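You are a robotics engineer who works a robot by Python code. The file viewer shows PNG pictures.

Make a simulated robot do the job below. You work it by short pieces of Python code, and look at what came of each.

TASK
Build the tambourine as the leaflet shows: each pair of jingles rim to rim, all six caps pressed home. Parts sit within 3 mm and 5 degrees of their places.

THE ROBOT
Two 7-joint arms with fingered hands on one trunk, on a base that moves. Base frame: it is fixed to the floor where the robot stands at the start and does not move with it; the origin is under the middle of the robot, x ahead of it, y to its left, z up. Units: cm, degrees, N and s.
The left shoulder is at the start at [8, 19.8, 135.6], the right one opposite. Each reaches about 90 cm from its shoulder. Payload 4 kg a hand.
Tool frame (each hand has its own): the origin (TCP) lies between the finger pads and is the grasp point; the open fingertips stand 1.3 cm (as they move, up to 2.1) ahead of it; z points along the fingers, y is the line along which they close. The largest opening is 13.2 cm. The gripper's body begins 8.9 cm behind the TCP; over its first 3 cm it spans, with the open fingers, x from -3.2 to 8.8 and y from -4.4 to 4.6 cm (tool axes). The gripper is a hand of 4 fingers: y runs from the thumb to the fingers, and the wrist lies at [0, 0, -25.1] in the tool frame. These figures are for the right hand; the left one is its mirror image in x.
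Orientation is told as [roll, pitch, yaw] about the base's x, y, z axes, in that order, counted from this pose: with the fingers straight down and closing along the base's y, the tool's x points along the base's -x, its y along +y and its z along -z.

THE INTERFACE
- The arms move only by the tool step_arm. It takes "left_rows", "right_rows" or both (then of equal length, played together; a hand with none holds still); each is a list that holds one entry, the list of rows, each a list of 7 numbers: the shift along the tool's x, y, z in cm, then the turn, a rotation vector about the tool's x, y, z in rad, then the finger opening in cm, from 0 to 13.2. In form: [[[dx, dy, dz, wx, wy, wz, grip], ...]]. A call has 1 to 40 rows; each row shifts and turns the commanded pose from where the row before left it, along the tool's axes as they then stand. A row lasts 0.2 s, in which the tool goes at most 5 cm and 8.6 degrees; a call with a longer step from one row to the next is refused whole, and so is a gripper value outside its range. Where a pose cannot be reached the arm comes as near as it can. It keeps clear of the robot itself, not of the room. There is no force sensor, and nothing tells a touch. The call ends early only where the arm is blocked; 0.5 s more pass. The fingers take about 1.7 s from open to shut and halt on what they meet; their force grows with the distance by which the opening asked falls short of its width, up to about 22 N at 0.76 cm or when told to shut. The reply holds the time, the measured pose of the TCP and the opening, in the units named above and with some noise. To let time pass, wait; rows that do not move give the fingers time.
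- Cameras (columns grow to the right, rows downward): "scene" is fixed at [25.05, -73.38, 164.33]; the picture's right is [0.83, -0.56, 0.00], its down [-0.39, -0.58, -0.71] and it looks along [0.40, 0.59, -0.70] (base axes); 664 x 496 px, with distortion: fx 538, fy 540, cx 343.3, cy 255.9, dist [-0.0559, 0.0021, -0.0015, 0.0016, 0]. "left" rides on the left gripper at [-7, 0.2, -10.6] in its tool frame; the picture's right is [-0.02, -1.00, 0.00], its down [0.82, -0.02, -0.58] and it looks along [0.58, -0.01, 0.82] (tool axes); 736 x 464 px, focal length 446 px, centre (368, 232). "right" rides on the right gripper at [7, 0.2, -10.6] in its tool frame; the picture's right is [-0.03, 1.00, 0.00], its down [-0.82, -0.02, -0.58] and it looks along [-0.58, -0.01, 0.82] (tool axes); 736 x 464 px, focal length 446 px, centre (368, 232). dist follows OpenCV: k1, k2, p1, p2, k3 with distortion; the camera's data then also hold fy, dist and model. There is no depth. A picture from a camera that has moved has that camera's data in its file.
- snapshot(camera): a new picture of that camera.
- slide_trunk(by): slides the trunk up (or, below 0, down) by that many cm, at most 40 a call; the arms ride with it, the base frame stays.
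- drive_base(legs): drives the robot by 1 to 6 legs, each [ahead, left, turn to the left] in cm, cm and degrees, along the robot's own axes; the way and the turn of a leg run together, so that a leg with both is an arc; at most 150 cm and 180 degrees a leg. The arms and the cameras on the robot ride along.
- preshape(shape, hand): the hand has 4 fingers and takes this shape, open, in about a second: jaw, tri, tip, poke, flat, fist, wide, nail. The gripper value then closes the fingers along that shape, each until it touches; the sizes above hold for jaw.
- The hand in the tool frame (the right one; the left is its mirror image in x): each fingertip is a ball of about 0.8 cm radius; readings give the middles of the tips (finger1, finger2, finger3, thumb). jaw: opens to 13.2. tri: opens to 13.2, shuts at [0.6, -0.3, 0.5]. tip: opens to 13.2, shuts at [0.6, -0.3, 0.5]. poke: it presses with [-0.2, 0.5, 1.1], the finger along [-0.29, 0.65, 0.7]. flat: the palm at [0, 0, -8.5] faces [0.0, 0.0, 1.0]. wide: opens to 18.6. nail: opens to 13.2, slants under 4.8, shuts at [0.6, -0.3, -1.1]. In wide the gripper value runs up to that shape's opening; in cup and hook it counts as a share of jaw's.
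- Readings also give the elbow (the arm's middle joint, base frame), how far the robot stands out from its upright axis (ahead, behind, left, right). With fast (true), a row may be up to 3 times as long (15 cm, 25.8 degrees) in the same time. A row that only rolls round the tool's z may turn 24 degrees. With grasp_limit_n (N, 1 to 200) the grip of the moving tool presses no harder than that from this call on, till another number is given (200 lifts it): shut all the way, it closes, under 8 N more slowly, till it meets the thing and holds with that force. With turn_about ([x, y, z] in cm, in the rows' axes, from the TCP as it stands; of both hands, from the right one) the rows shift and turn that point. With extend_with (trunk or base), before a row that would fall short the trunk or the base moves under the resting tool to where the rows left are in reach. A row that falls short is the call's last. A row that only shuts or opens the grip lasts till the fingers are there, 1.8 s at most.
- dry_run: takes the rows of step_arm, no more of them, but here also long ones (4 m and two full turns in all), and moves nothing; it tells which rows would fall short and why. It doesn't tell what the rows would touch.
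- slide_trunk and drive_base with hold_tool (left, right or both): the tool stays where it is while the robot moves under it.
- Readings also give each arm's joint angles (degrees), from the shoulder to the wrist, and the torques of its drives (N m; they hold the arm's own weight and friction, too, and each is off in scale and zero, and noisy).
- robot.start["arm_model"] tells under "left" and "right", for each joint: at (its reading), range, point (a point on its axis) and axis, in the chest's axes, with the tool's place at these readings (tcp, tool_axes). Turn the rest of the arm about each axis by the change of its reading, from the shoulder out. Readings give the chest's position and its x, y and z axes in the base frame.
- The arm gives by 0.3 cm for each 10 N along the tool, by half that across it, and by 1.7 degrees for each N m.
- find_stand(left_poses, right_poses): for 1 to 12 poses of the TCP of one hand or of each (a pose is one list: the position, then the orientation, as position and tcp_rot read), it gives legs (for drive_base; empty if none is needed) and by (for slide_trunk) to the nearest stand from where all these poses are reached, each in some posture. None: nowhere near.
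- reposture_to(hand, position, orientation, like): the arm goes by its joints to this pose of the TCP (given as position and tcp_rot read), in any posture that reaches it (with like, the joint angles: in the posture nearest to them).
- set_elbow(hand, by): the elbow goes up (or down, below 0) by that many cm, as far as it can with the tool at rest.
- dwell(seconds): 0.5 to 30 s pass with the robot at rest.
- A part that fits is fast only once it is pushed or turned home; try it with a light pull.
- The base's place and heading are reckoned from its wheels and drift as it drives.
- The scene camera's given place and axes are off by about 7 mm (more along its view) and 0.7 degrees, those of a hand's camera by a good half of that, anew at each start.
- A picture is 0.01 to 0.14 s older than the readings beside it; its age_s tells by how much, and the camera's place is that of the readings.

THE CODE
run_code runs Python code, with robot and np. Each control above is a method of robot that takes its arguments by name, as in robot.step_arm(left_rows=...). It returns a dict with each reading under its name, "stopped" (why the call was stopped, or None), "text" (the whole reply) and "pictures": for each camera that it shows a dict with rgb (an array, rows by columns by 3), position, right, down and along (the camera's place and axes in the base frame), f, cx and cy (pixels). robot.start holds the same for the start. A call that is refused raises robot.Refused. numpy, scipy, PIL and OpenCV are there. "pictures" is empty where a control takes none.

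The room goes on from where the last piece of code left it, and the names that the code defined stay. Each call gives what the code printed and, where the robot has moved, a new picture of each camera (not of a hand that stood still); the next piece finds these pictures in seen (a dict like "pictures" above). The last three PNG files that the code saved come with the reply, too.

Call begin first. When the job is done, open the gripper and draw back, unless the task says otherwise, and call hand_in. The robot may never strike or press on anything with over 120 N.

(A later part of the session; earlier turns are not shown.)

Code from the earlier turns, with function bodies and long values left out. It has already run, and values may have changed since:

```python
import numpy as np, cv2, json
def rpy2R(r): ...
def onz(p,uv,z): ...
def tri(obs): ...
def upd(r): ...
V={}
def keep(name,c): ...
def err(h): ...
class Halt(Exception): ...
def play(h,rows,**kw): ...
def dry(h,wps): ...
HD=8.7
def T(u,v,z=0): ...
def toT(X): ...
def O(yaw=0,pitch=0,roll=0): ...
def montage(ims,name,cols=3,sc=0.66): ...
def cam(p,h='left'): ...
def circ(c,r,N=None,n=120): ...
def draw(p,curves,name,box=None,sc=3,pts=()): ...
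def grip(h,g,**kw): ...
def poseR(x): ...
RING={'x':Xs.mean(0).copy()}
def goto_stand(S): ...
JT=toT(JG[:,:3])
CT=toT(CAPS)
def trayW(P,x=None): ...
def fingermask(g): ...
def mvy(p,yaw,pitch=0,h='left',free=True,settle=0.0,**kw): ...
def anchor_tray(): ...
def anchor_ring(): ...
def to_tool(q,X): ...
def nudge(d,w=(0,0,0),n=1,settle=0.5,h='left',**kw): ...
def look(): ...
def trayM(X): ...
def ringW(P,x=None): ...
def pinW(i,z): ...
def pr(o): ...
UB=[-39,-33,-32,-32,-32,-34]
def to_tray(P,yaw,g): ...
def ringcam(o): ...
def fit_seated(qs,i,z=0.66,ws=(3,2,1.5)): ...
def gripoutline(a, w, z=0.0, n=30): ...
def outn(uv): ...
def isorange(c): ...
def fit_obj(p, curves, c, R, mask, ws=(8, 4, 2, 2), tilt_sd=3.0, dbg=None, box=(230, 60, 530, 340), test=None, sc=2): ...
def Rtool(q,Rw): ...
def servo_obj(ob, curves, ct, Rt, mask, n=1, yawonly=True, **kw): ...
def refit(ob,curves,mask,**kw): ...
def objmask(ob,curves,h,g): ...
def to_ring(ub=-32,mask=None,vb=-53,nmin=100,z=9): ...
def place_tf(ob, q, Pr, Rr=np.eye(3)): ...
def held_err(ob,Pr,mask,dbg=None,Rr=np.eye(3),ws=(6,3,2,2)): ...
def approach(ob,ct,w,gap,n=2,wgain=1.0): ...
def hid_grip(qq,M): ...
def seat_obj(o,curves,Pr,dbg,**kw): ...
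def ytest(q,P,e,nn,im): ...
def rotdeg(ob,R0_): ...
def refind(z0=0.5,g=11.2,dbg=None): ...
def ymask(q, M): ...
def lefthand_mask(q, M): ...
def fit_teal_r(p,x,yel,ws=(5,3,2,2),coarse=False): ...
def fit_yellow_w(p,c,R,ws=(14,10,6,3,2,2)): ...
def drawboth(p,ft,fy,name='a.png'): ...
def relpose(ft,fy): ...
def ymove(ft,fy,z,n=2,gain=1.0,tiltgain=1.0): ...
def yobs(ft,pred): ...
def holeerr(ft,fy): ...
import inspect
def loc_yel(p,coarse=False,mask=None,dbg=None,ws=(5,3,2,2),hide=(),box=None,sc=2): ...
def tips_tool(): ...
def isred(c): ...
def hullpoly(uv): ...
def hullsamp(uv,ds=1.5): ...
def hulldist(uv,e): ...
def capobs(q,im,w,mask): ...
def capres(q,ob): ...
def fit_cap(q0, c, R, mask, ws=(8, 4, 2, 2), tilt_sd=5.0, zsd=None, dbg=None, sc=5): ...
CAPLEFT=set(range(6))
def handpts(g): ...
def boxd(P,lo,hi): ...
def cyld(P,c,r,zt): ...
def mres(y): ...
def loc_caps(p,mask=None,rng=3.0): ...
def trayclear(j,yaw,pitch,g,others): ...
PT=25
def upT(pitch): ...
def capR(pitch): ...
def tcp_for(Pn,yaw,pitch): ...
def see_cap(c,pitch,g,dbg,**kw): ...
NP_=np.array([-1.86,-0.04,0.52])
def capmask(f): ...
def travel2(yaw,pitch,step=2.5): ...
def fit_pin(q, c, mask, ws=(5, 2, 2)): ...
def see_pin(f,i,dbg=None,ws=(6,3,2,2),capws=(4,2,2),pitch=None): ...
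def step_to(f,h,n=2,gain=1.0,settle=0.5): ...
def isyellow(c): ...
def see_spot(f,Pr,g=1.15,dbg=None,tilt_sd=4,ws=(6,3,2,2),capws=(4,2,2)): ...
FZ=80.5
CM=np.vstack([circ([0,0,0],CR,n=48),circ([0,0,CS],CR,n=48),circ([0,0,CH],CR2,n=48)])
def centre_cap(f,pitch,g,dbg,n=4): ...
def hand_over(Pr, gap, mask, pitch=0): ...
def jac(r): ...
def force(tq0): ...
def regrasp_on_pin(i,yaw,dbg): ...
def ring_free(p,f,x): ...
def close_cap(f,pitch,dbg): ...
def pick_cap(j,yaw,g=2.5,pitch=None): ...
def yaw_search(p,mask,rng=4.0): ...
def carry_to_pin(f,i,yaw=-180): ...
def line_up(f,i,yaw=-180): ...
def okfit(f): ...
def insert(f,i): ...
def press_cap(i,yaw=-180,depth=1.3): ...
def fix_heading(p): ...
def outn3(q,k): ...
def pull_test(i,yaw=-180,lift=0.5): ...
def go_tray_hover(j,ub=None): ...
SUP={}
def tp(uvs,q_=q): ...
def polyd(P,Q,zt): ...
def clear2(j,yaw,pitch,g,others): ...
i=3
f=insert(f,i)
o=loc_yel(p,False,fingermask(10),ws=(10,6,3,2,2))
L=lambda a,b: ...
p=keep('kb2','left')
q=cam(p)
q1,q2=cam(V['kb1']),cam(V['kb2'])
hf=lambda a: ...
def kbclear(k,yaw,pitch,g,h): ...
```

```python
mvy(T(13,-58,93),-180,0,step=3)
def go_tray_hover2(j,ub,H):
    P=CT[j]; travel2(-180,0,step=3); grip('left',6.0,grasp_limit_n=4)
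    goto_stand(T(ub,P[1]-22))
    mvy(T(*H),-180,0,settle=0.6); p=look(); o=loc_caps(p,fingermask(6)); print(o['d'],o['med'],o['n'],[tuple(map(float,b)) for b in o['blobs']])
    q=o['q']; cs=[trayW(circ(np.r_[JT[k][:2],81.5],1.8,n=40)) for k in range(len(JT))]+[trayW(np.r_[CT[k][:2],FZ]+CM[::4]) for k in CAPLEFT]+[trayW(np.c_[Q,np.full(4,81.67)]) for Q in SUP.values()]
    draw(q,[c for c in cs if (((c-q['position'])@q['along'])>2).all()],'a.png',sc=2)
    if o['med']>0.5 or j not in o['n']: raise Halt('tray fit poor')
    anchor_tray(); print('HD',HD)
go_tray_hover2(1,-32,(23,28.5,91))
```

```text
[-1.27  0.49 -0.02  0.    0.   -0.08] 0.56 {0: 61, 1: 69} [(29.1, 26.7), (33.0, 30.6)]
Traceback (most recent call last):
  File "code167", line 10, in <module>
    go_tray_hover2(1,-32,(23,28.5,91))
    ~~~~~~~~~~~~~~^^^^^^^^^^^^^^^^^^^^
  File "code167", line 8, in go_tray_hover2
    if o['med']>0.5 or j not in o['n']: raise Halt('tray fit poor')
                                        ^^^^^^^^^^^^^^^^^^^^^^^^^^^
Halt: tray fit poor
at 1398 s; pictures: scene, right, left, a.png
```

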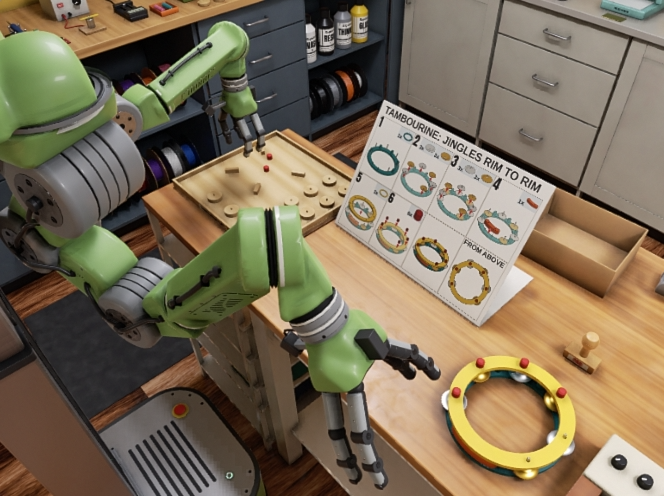

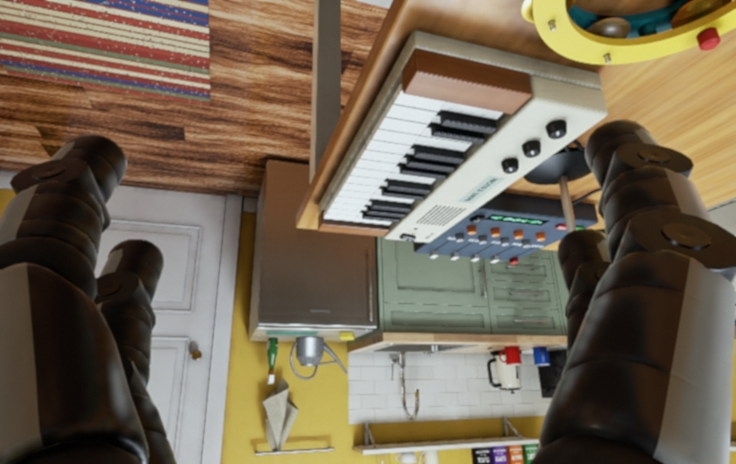

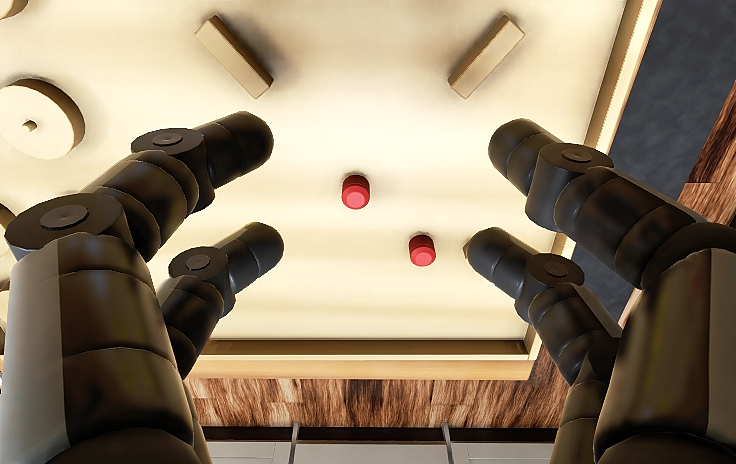

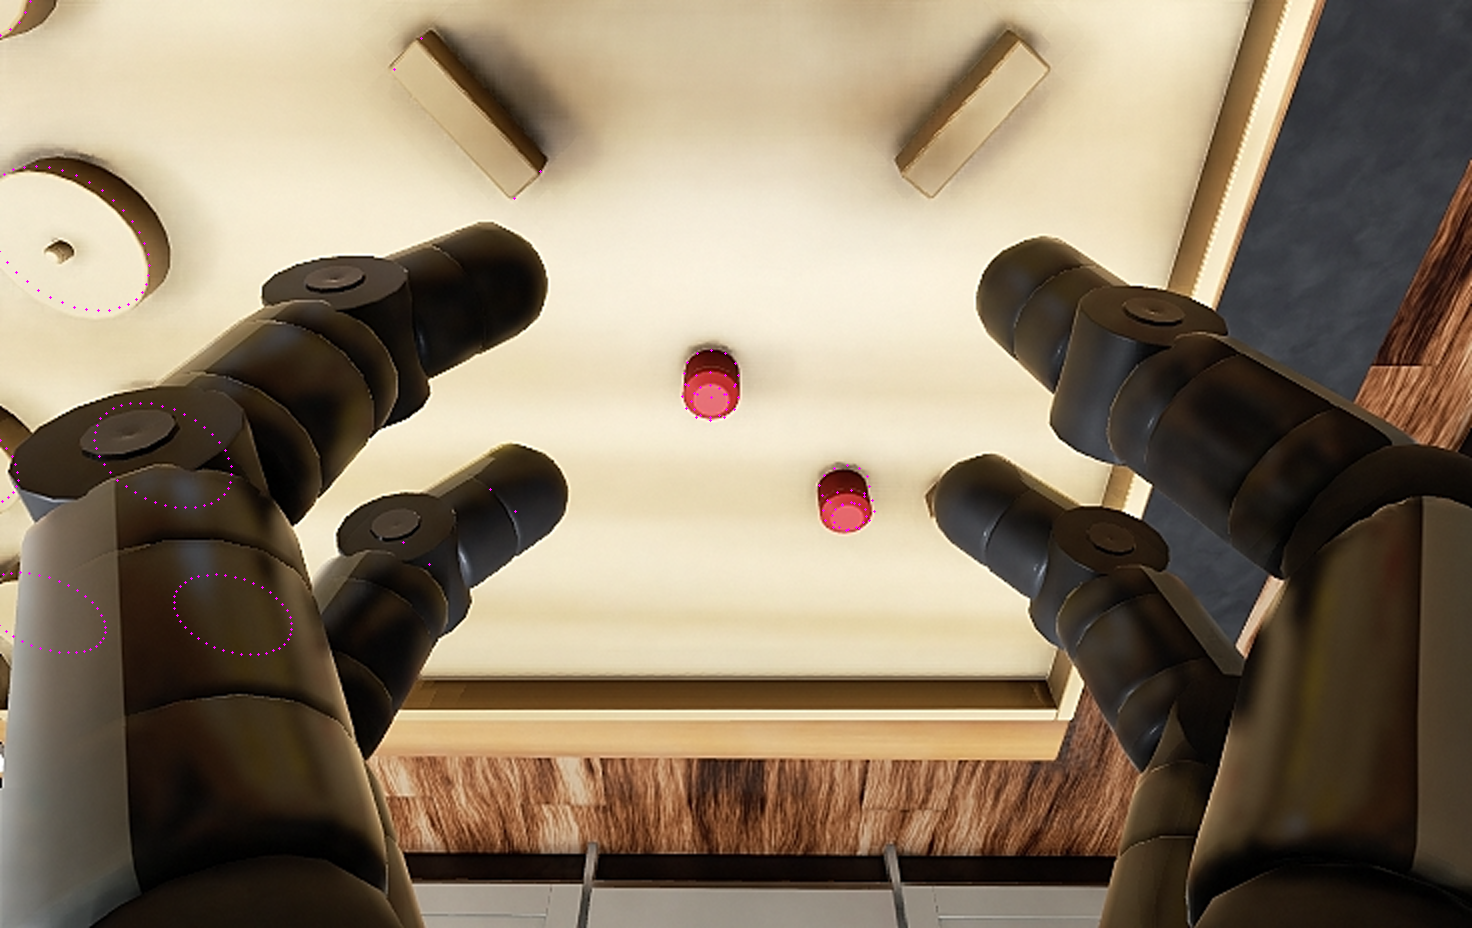

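```python
p=V['tmp']; q=cam(p)
for j in (0,1):
    ff=fit_cap(q,trayW(np.r_[CT[j][:2],FZ]),np.eye(3),fingermask(6),tilt_sd=0.3,zsd=0.003); print(j,np.round(trayM(ff['c']),2)); 
    if j==0: c0_=trayM(ff['c'])
    else: CT[0][:2]=(c0_-trayM(ff['c']))[:2]+CT[1][:2]
o=loc_caps(p,fingermask(6)); print(o['d'],o['med'],CT[0]); anchor_tray()
SUP['s11']=SUP['s1-1']*[1,-1]+[0,54.05]; SUP['s-11']=SUP['s-1-1']*[1,-1]+[0,54.05]
print('s11 check',np.round(trayM(onz(cam(V['tmp']),hf((933,517)),81.67)),2),np.round(SUP['s11'],2))
print([(y,)+clear2(1,y,25,2.5,[0]) for y in range(-240,-120,10)])
print([(y,)+clear2(0,y,25,2.5,[]) for y in range(-280,-100,10)])
OT=np.array([-0.04,0.02,-0.16])
f=pick_cap(1,-195,g=2.5)
```

```text
0 [33.16 30.7  80.5 ]
1 [29.23 26.73 80.5 ]
[-0.04  0.01 -0.    0.    0.    0.  ] 0.12 [33.2  30.67 81.91]
s11 check [33.29 33.25 81.69] [[34.56 36.49]
 [32.52 33.61]
 [33.32 33.01]
 [35.43 35.85]]
[(-240, 0.52, 'c0'), (-230, 0.82, 'c0'), (-220, 1.03, 'c0'), (-210, 1.24, 'c0'), (-200, 1.57, 'c0'), (-190, 1.3, 'c0'), (-180, 0.95, 'c0'), (-170, 0.74, 'c0'), (-160, 0.77, 'c0'), (-150, 1.03, 'c0'), (-140, 1.48, 'c0'), (-130, 1.54, 'c0')]
[(-280, 2.1, 's11'), (-270, 2.22, 's11'), (-260, 1.94, 's11'), (-250, 1.64, 's11'), (-240, 1.3, 's11'), (-230, 0.9, 's11'), (-220, 0.44, 's11'), (-210, 0.08, 's11'), (-200, -0.27, 's11'), (-190, -0.55, 's11'), (-180, -0.59, 's11'), (-170, -0.36, 's11'), (-160, -0.06, 's11'), (-150, 0.29, 's11'), (-140, 0.62, 's11'), (-130, 0.63, 's11'), (-120, 0.64, 's11'), (-110, 0.74, 's11')]
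   cap off [-0.05 -0.25 -3.42] tilt [0. 0.] med 0.1 125 24 zw 80.41 err [ 0.08  0.01 -0.13]
   cap off [-0.12  0.   -1.87] tilt [0.  0.1] med 0.11 130 23 zw 80.47 err [-0.02 -0.17 -0.05]
   cap off [ 0.14 -0.04 -0.73] tilt [-0.  0.] med 0.13 136 21 zw 80.48 err [ 0.13 -0.16 -0.02]
   cap off [-0.08  0.04 -0.21] tilt [-0.1  0. ] med 0.15 135 19 zw 80.46 err [ 0.13 -0.19  0.09]
  width 1.36 near pair 1.13
   cap off [-0.1  -0.08 -0.13] tilt [1.2 1.3] med 0.27 62 15 zw 80.49 err [ 0.1  -0.03 -0.12]
   cap off [-0.05 -0.09 -0.09] tilt [1.  1.7] med 0.18 57 15 zw 81.13 err [ 0.13 -0.1   0.03]
   cap off [-0.14 -0.09 -0.16] tilt [0.8 1.1] med 0.14 86 14 zw 83.52 err [ 0.25 -0.09 -0.07]
at 1411 s; pictures: scene, left, a.png
```

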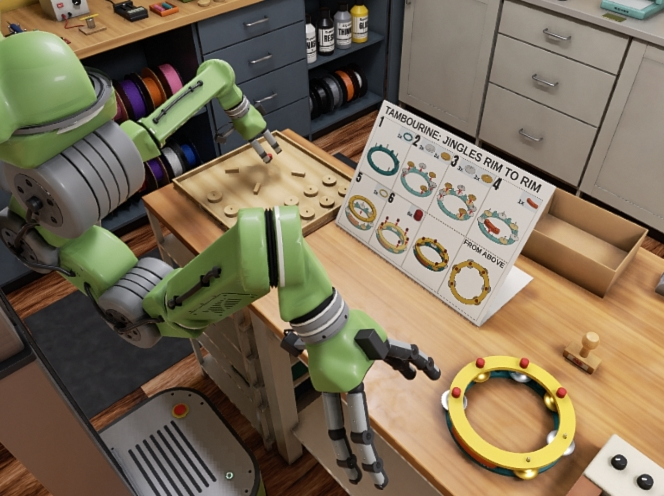

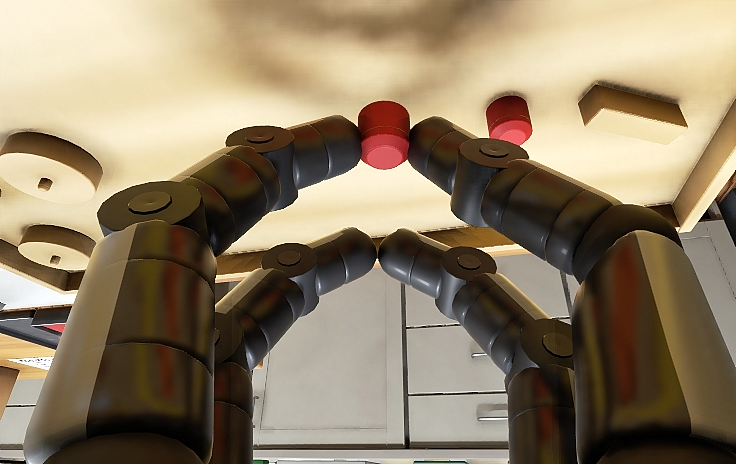

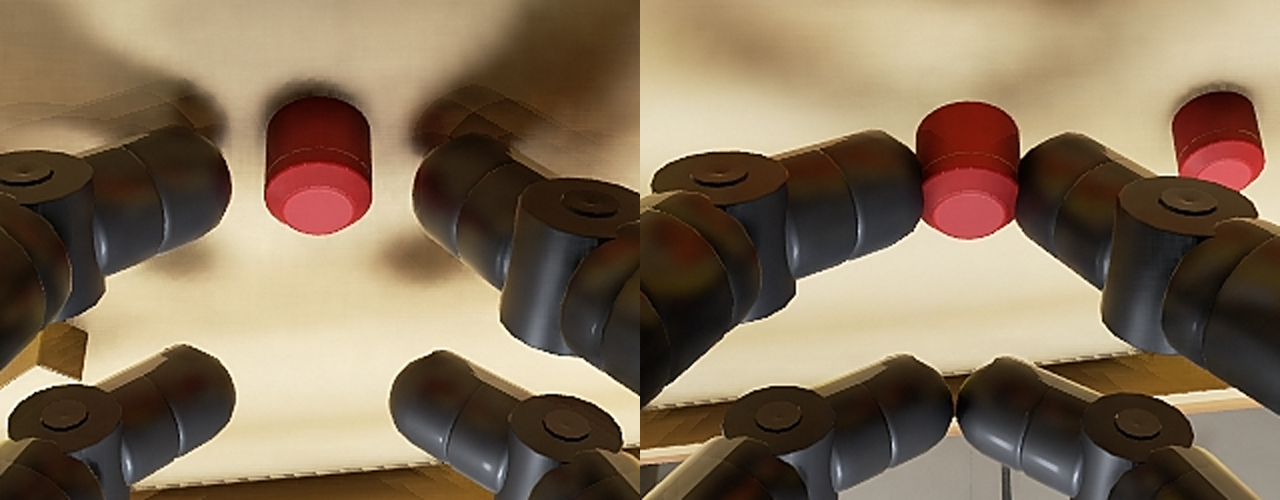

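```python
i=4; f=carry_to_pin(f,i); f=line_up(f,i,yaw=-185)
```

```text
cap off [-0.19 -0.09 -0.21] tilt [0.5 0.6] med 0.14 85 15 zw 88.08 err [ 0.04 -0.04 -0.09]
{'d': array([ 1.08, -0.39, -0.11,  0.  ,  0.  ,  0.  ]), 'med': 0.2, 'n': 72, 'nh': 0}
  yaw None
{'d': array([ 0.02,  0.01, -0.01, -0.  , -0.  ,  0.75]), 'med': 0.18, 'n': 85, 'nh': 15}
HD 19.44869479418105
   pin-cap [ 0.08  0.05 -1.9 ] captilt [0.8 0.2] slip [0.02 0.   0.01] cap 0.13 81 | ring d [-0.04 -0.13  0.1  -0.03] 0.18 80 17 | pin [-0.01  0.06] 43 err [0.04 0.02 0.15]
   pin-cap [-0.12  0.09 -1.07] captilt [0.7 0.2] slip [ 0. -0.  0.] cap 0.12 82 | ring d [ 0.09  0.14  0.06 -0.09] 0.16 67 19 | pin [0.01 0.06] 35 err [ 0.05  0.14 -0.05]
at 1425 s; pictures: scene, right, left, a.png, b.png
```

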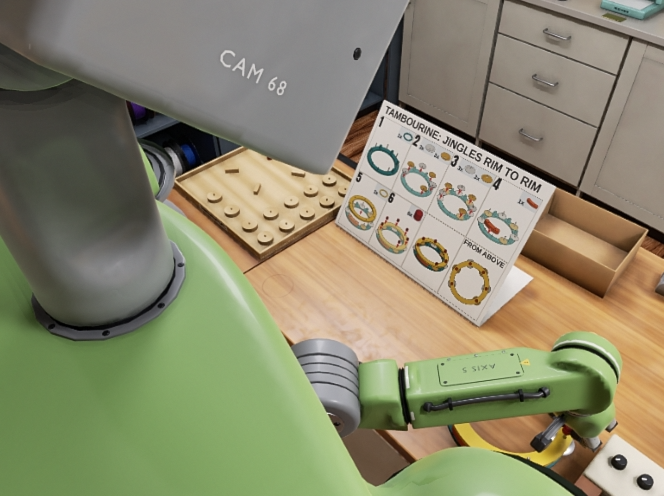

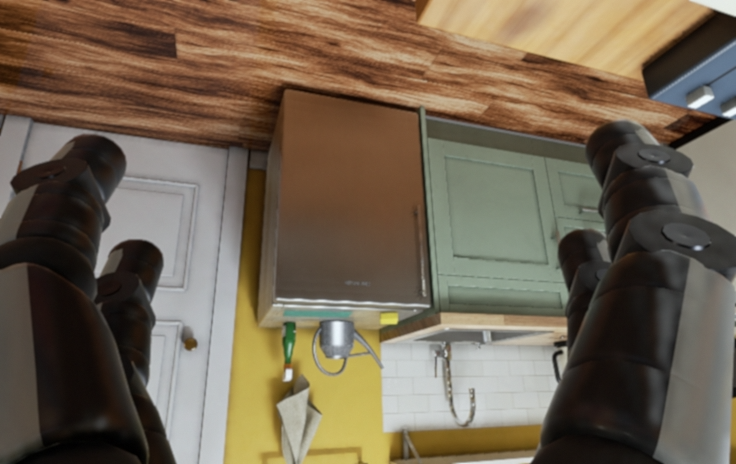

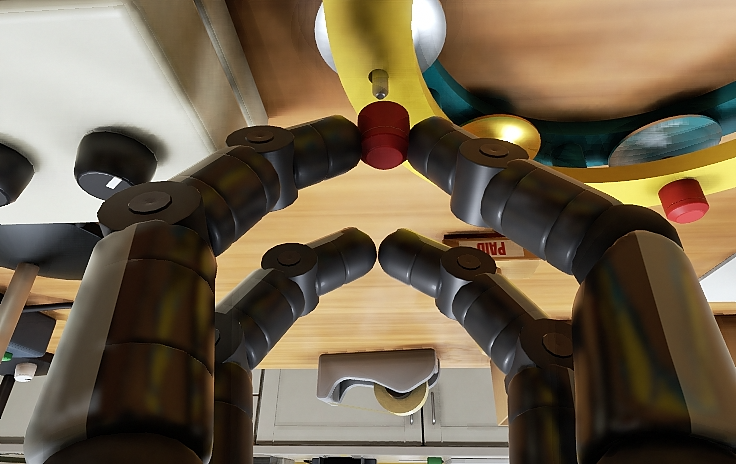

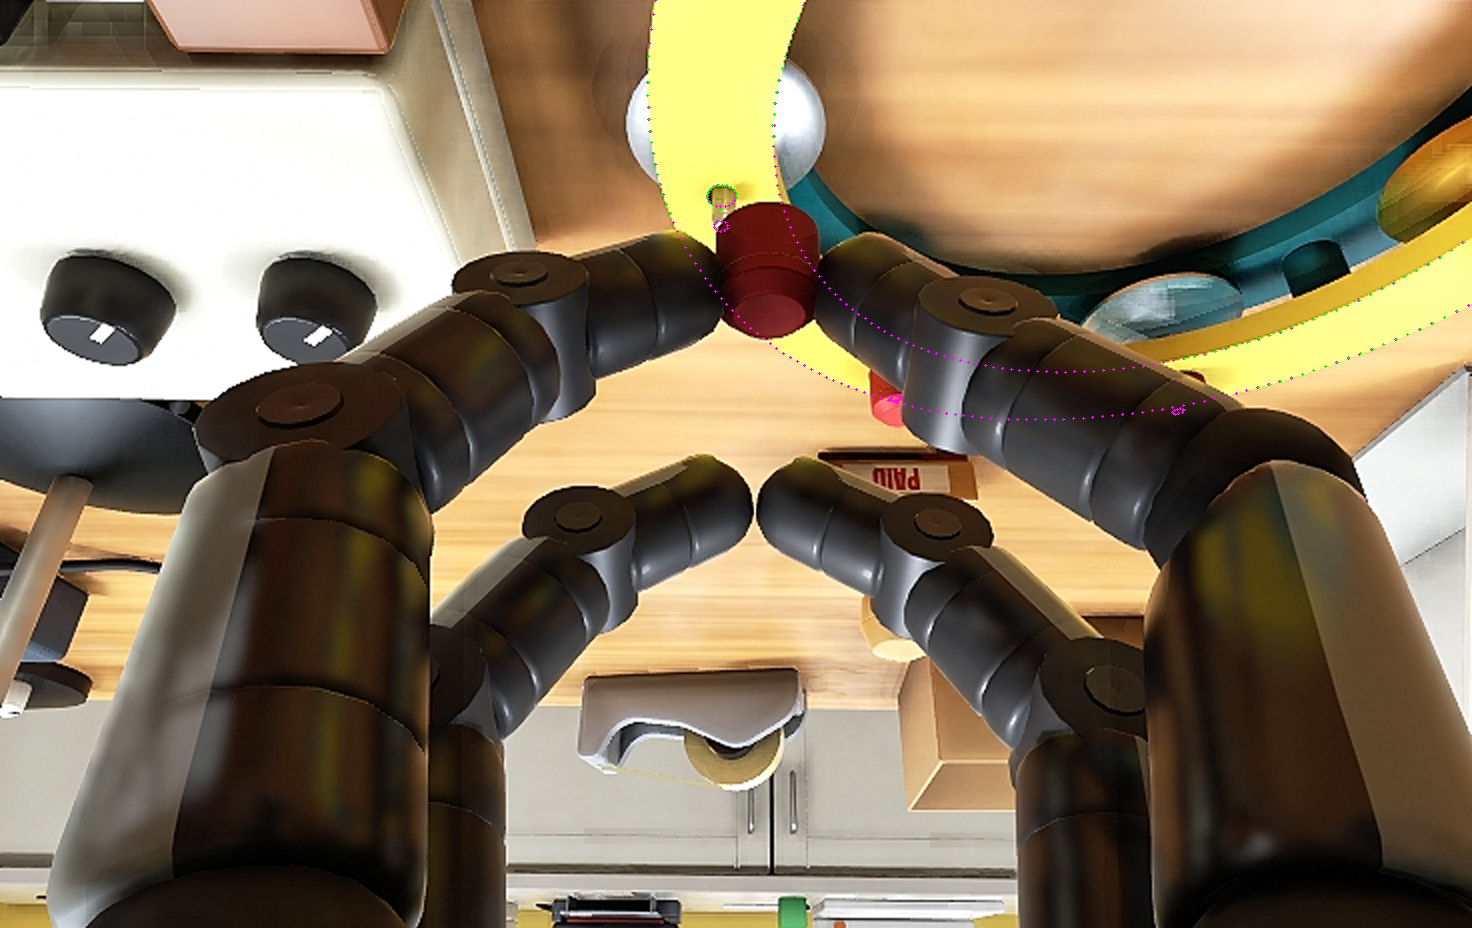

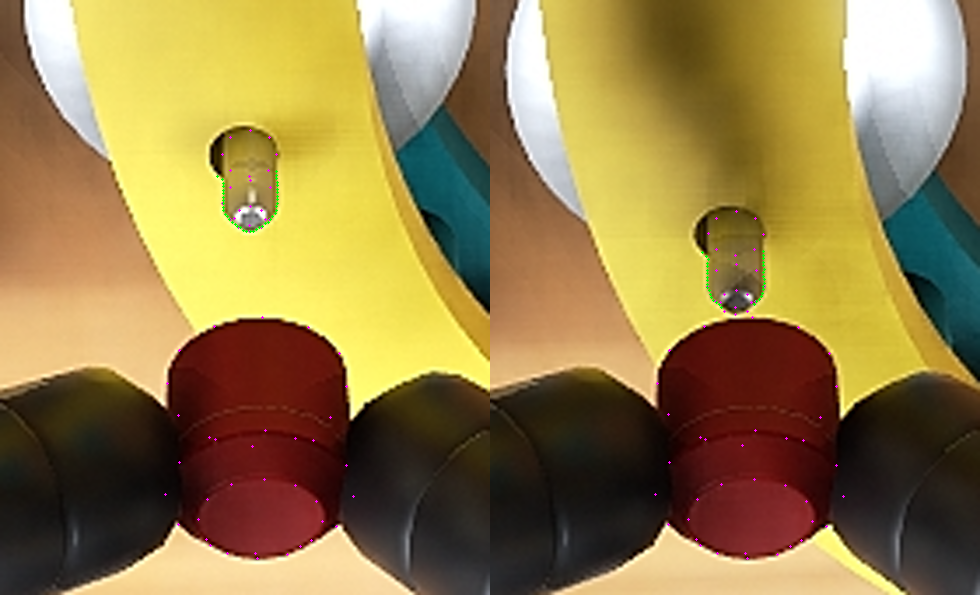

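```python
def okfit(f):
    if f['med']>0.35 or f['n']<40 or f['o']['med']>0.35 or f['o']['n']<30: raise Halt('fit poor')
f=insert(f,i)
```

```text
pin-cap [ 0.04 -0.09 -0.52] captilt [0.7 0.1] slip [ 0.01 -0.    0.01] cap 0.12 84 | ring d [-0.07 -0.04 -0.12  0.05] 0.18 53 10 | pin [-0.01  0.06] 16 err [ 0.12  0.11 -0.03]
   pin-cap [-0.16 -0.08 -0.08] captilt [0.7 0.2] slip [0.02 0.   0.01] cap 0.14 84 | ring d [0.02 0.07 0.13 0.  ] 0.17 35 0 | pin None 0 err [-0.07  0.04 -0.05]
   pin-cap [-0.03  0.01 -0.22] captilt [0.7 0.2] slip [-0.02 -0.   -0.01] cap 0.11 85 | ring d [0.05 0.07 0.01 0.03] 0.19 39 2 | pin None 0 err [-0.14  0.06  0.06]
   pin-cap [-0.01  0.08  0.13] captilt [0.8 0.1] slip [0.03 0.   0.02] cap 0.12 86 | ring d [ 0.01 -0.09  0.09 -0.  ] 0.15 36 0 | pin None 0 err [-0.08  0.22 -0.05]
   pin-cap [-0.02  0.02  0.47] captilt [ 0.7 -2.1] slip [0.05 0.   0.  ] cap 0.13 85 | ring d [-0.05 -0.06 -0.13 -0.  ] 0.14 36 0 | pin None 0 err [-0.06  0.13  0.04]
   pin-cap [0.02 0.01 0.58] captilt [ 0.6 -2.6] slip [ 0.01 -0.01 -0.  ] cap 0.11 86 | ring d [ 0.13  0.03 -0.03  0.  ] 0.16 38 0 | pin None 0 err [-0.04  0.12  0.09]
   spot-cap [-0.01  0.07  0.  ] captilt [-0.2  0.4] slip [ 0.04  0.   -0.28] cap 0.16 128 | ring d [ 0.01  0.   -0.01 -0.  ] 0.16 37 0 err [-0.03  0.12  0.09]
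   spot-cap [0.02 0.08 0.03] captilt [-0.  -0.1] slip [-0.09  0.03  0.09] cap 0.14 121 | ring d [-0.09  0.08 -0.07 -0.  ] 0.16 32 0 err [-0.16  0.07 -0.11]
at 1436 s; pictures: scene, left, a.png, b.png
```

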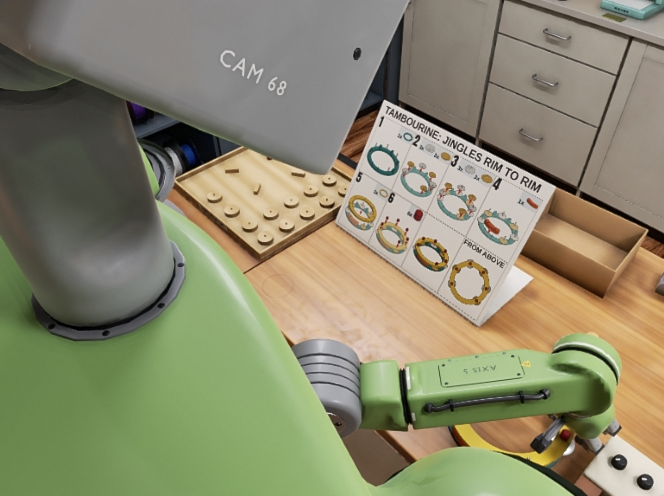

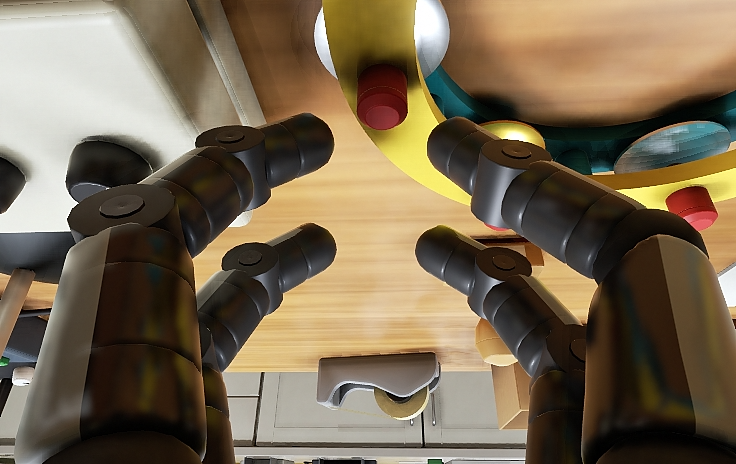

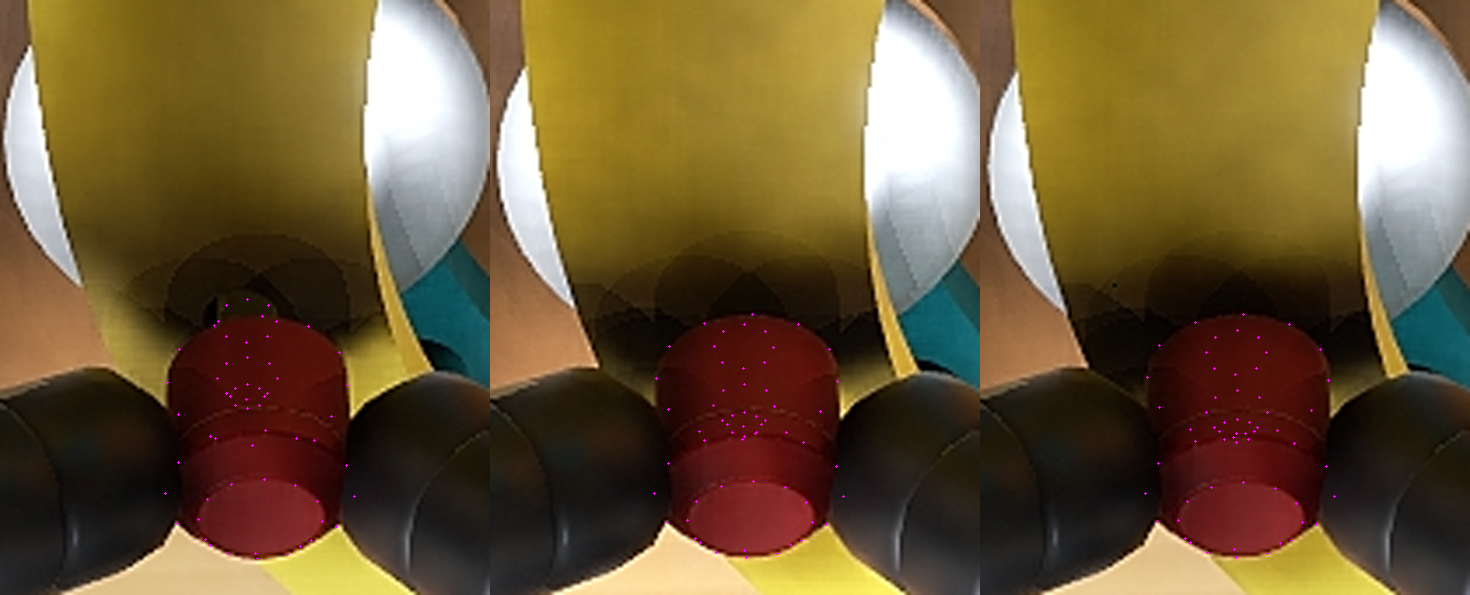

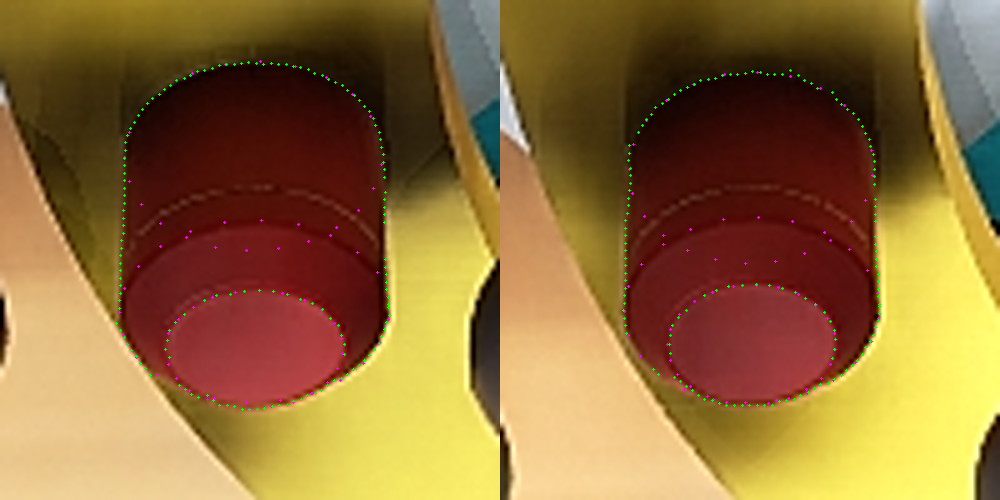

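```python
src=inspect.getsource(play).replace("np.linalg.norm(e)>1.5","np.linalg.norm(e)>1.9"); exec(src)
def hand_over(Pr,gap,mask,pitch=0):
    p=look(); o=loc_yel(p,False,mask,ws=(8,4,2,2)); q=o['q']; X=to_tool(q,ringW(Pr)); up=Rtool(q,poseR(RING['x'])[1])[:,2]; xx=np.cross([0,1.,0],up); xx/=np.linalg.norm(xx); B=np.c_[xx,np.cross(up,xx),up]
    e=(X-NP_)@B+[0,0,0.85]; print('   top-tips',e,'ring d',o['d'][[0,1,2,5]],o['med'],o['n'],o['nh'],'err',err('left')[0])
    if o['med']>0.4 or o['n']<25: raise Halt('ring fit poor')
    return e,B,p
ims=press_cap(i,yaw=-180,depth=1.3); montage(ims,'a.png',2,1); gap=pull_test(i,yaw=-185)
```

```text
top-tips [-0.01  0.24 -1.4 ] ring d [ 0.02 -0.    0.12  0.  ] 0.16 51 0 err [ 0.02  0.19 -0.05]
   top-tips [-0.13 -0.11 -0.53] ring d [-0.08 -0.12 -0.11  0.  ] 0.12 42 0 err [-0.07  0.08  0.05]
   top-tips [ 0.02 -0.11 -0.07] ring d [-0.06  0.01  0.23  0.  ] 0.16 36 0 err [-0.   -0.1   0.57]
   F [-1.9  0.3  7.6]
   top-tips [ 0.17 -0.09  0.04] ring d [ 0.18 -0.04 -0.16  0.  ] 0.19 34 0 err [ 0.27 -0.19  1.29]
   F [ 0.1  0.5 19.6]
   cap off [-0.13 -0.   -1.78] tilt [ 0.1 -0.1] med 0.15 119 23 zw 83.27 err [0.01 0.06 0.01]
   spot-cap [ 0.04 -0.   -0.02] captilt [-0.  -0.3] slip [-0.  0. -0.] cap 0.15 121 | ring d [ 0.03 -0.05  0.02 -0.  ] 0.13 39 0 err [0.01 0.06 0.01]
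   cap off [-0.13 -0.   -1.78] tilt [ 0.1 -0.1] med 0.15 119 23 zw 83.27 err [0.01 0.06 0.01]
   cap off [-0.06 -0.05 -0.66] tilt [0.1 0. ] med 0.14 129 20 zw 83.33 err [ 0.04 -0.09  0.08]
   cap off [ 0.04 -0.02 -0.13] tilt [0.1 0.1] med 0.13 138 21 zw 83.32 err [ 0.14 -0.07 -0.02]
   cap off [-0.1   0.07 -0.19] tilt [-0.1  0.1] med 0.14 125 21 zw 83.38 err [ 0.06 -0.04 -0.05]
   spot-cap [-0.04 -0.01 -0.09] captilt [0.2 0.2] slip [0.04 0.   0.03] cap 0.19 65 | ring d [-0.02  0.19  0.09 -0.  ] 0.14 45 0 err [ 0.05 -0.03 -0.05]
   cap over ring top 0.1 ring tilt 0.2 centre z 83.33 cap z 83.41 0.1 45
   (points, start, gap, ring tilt, med) [(21, 'stayed', 1.58, 3.07, 0.24), (38, 'tilted', 0.09, 1.04, 0.09)] pull F [-0.   0.  -2.4] slip in fingers -0.1
   spot-cap [ 0.02 -0.   -0.03] captilt [ 0.  -0.2] slip [-0.11  0.08  0.05] cap 0.15 120 | ring d [-0.17 -0.13 -0.03 -0.  ] 0.19 38 0 err [ 0.13  0.03 -0.23]
at 1462 s; pictures: scene, a.png, b.png
```

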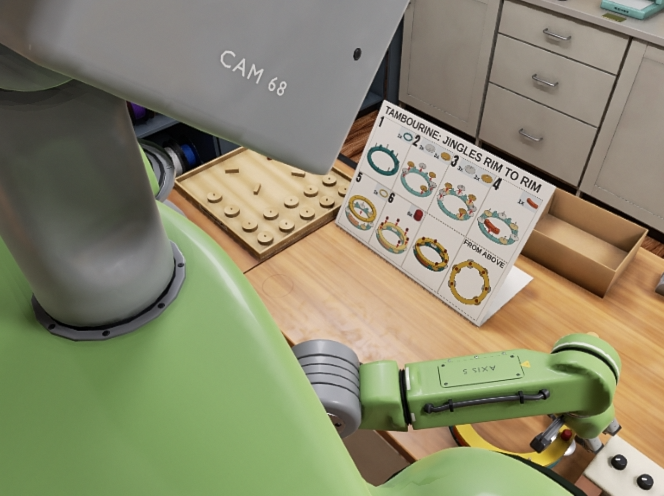

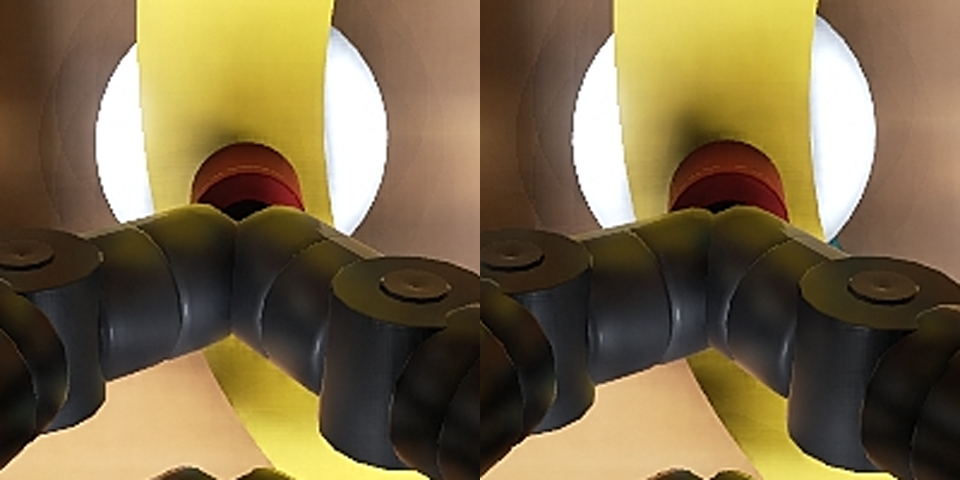

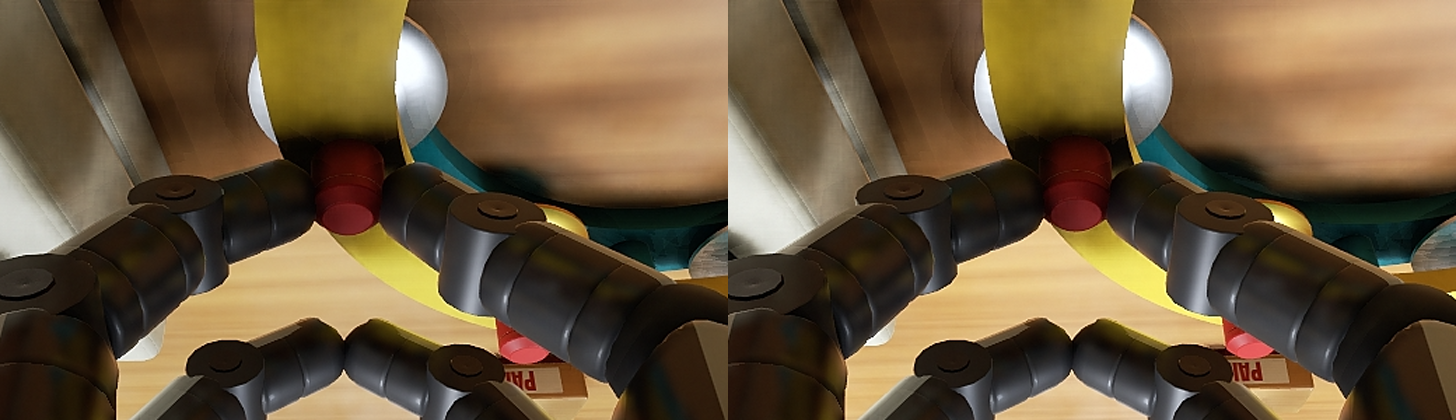

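```python
anchor_ring(); nudge(upT(PT)*4,n=3,settle=0)
go_tray_hover2(0,-32,(24,30,91))
for y in (-235,-245,-260): print(y,dry('left',[(tcp_for(trayW(np.r_[CT[0][:2],FZ+4.4]),(y-180)/2,12),O((y-180)/2,12)),(tcp_for(trayW(np.r_[CT[0][:2],FZ+4.4]),y,PT),O(y,PT)),(tcp_for(trayW(np.r_[CT[0][:2],FZ+1.0]),y,PT),O(y,PT))]))
```

```text
[-1.21  1.61 -0.01  0.    0.    0.  ] 0.13 {0: 65} [(33.0, 30.6)]
HD 19.413441627363856
-235 every row is in reach
-245 every row is in reach
-260 every row is in reach
at 1471 s; pictures: scene, right, left, a.png
```

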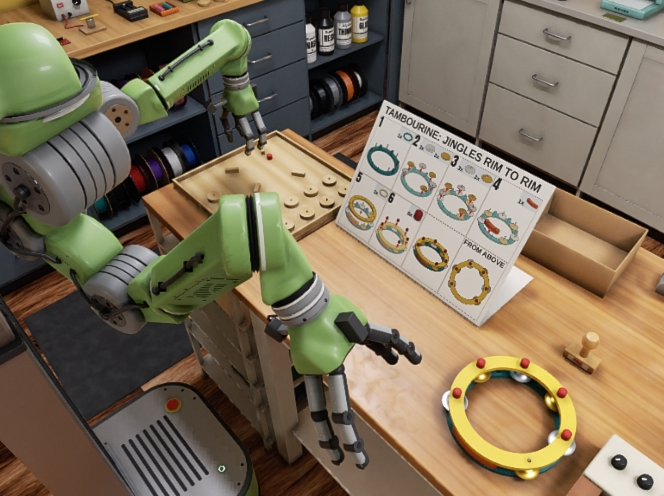

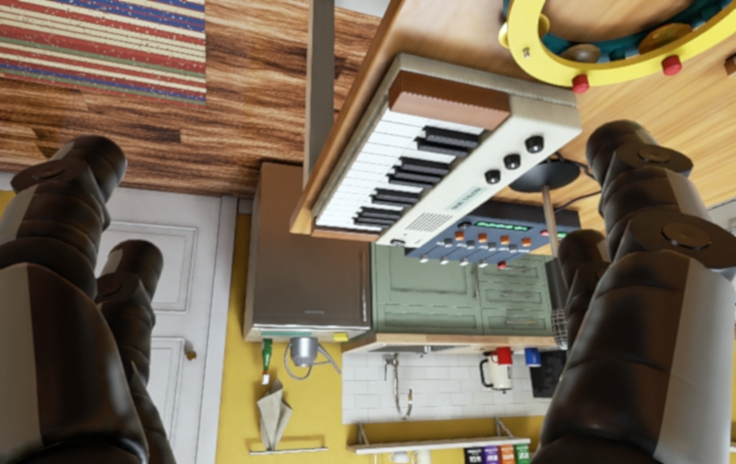

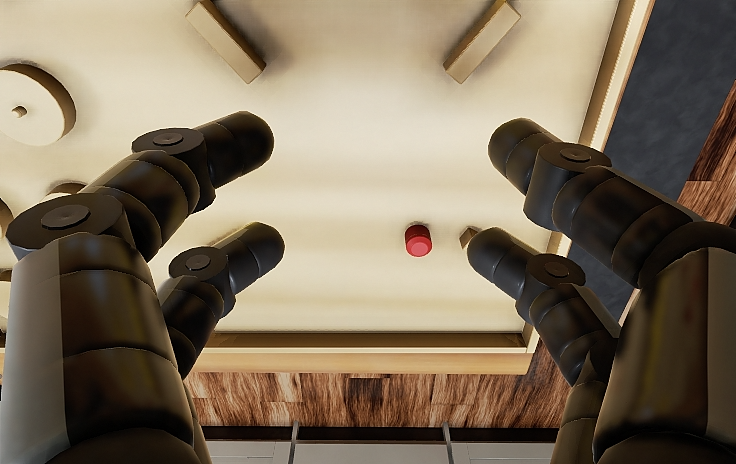

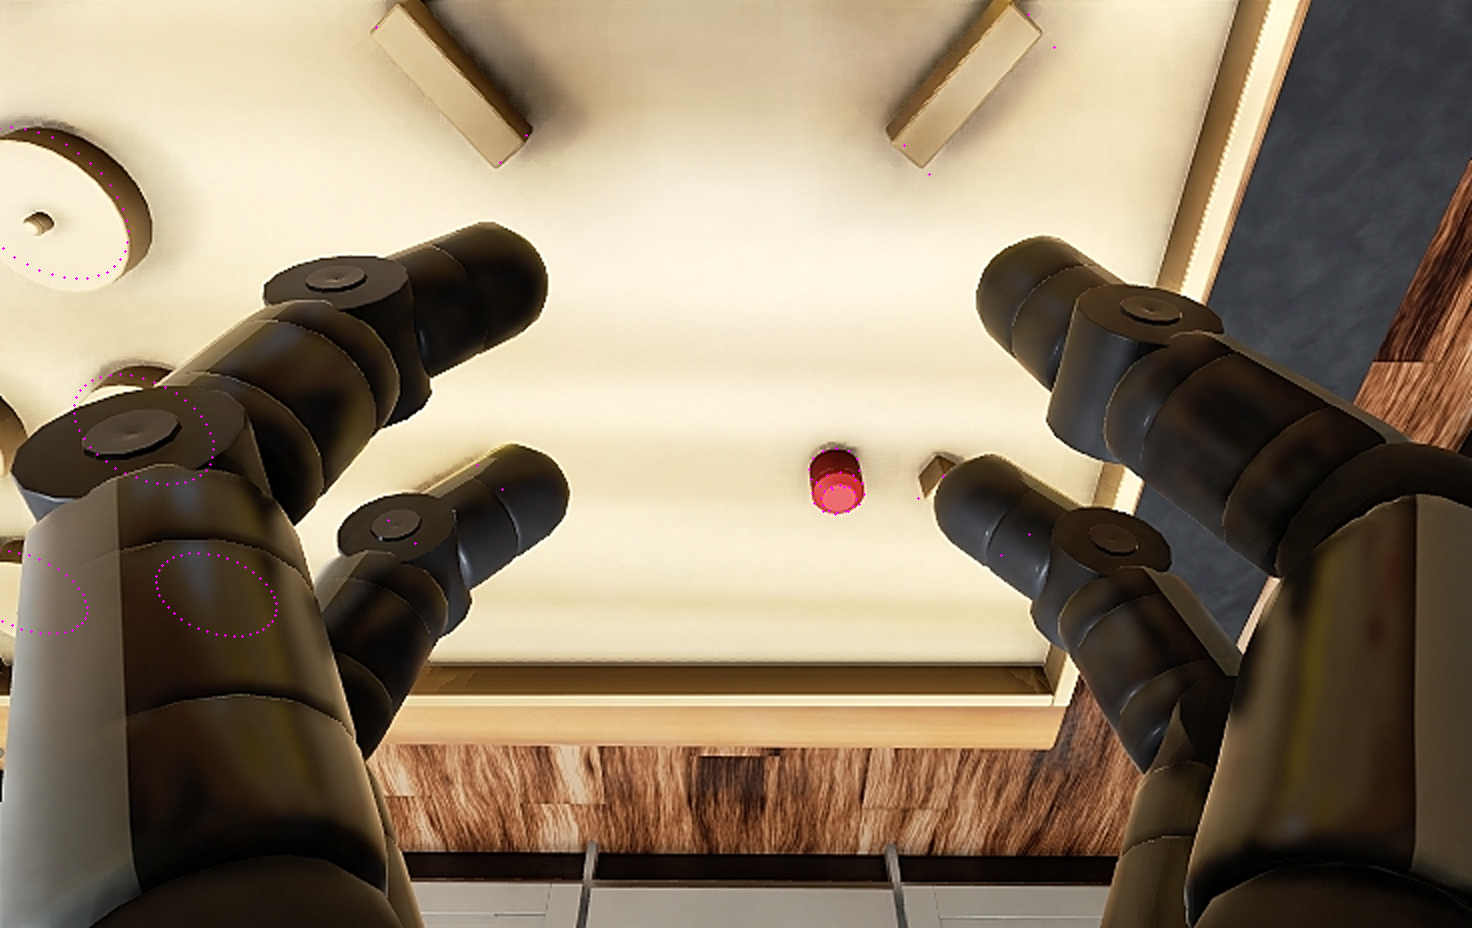

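```python
f=pick_cap(0,-245,g=2.5)
```

```text
cap off [-0.14 -0.45 -3.54] tilt [ 0.1 -0. ] med 0.11 123 25 zw 80.44 err [-0.17 -0.08  0.02]
   cap off [ 0.02  0.14 -1.77] tilt [ 0.1 -0.1] med 0.13 130 23 zw 80.46 err [ 0.   -0.09 -0.06]
   cap off [-0.02  0.1  -0.73] tilt [ 0.1 -0. ] med 0.15 128 22 zw 80.42 err [ 0.    0.05 -0.02]
   cap off [-0.09  0.1  -0.21] tilt [ 0.1 -0. ] med 0.13 134 21 zw 80.53 err [ 0.06 -0.04 -0.05]
  width 1.07 near pair 1.17
   cap off [-0.16  0.03 -0.18] tilt [ 0.7 -0.3] med 0.12 63 16 zw 80.54 err [-0.03  0.13 -0.07]
   cap off [-0.15  0.03 -0.2 ] tilt [-0.3 -0.5] med 0.13 56 19 zw 80.94 err [0.04 0.03 0.02]
   cap off [-0.22  0.03 -0.26] tilt [-0.3 -0.3] med 0.08 83 21 zw 83.33 err [-0.02  0.03 -0.12]
at 1486 s; pictures: scene, left, a.png
```

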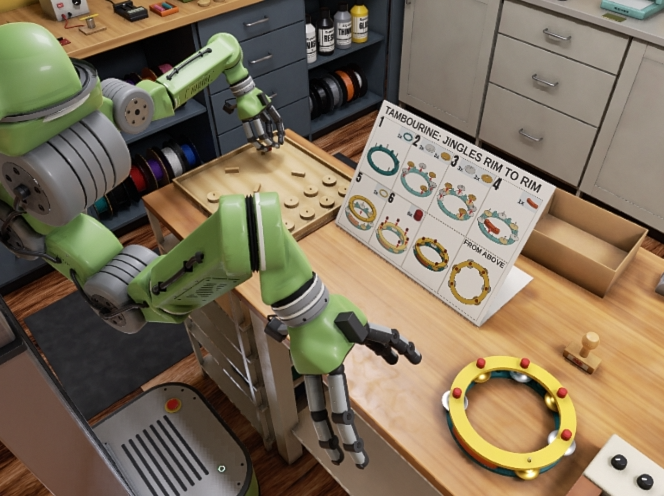

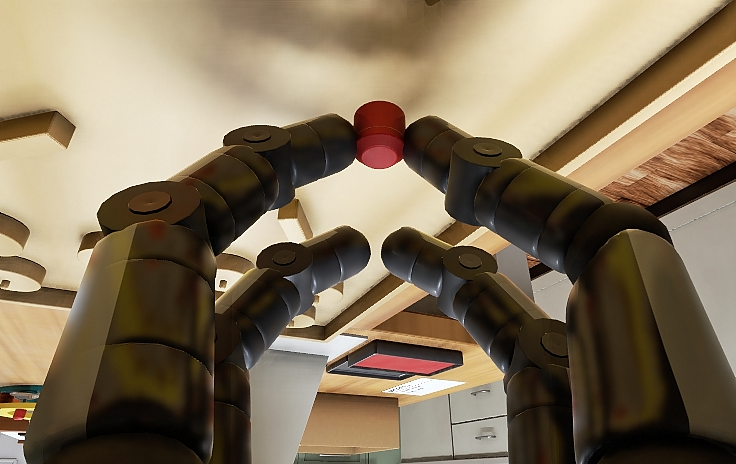

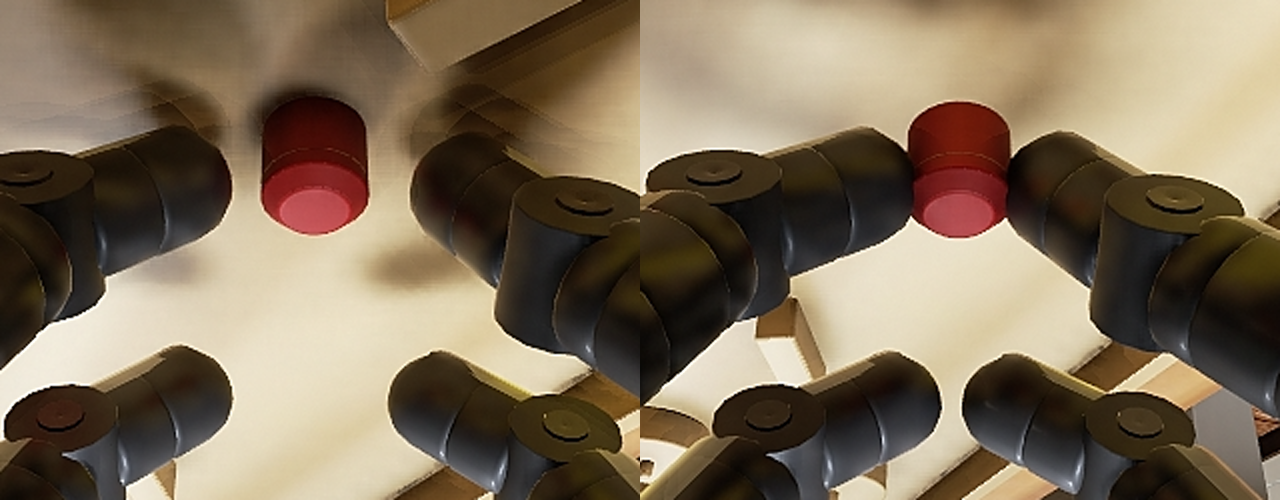

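```python
UB[5]=-39
i=5; f=carry_to_pin(f,i); f=line_up(f,i)
```

```text
cap off [-0.25 -0.04 -0.28] tilt [0.7 0.2] med 0.14 77 15 zw 88.39 err [-0.01  0.08  0.11]
{'d': array([ 1.84, -0.03, -0.03, -0.02,  0.  ,  0.  ]), 'med': 0.12, 'n': 156, 'nh': 0}
  yaw (1.03, 0.86)
{'d': array([-0.  ,  0.  , -0.  ,  0.01, -0.  ,  0.  ]), 'med': 0.11, 'n': 155, 'nh': 0}
HD 20.440092382865835
   pin-cap [ 0.07 -0.15 -1.65] captilt [ 0.5 -0.1] slip [ 0.03 -0.    0.03] cap 0.15 81 | ring d [0.14 0.18 0.04 0.17] 0.11 94 16 | pin [-0.    0.03] 44 err [ 0.1  -0.07 -0.07]
   pin-cap [-0.12  0.01 -1.23] captilt [ 0.6 -0.4] slip [-0.01  0.   -0.01] cap 0.16 81 | ring d [-0.1  -0.16  0.   -0.06] 0.12 104 16 | pin [-0.01  0.03] 44 err [0.06 0.   0.06]
at 1502 s; pictures: scene, right, left, a.png, b.png
```

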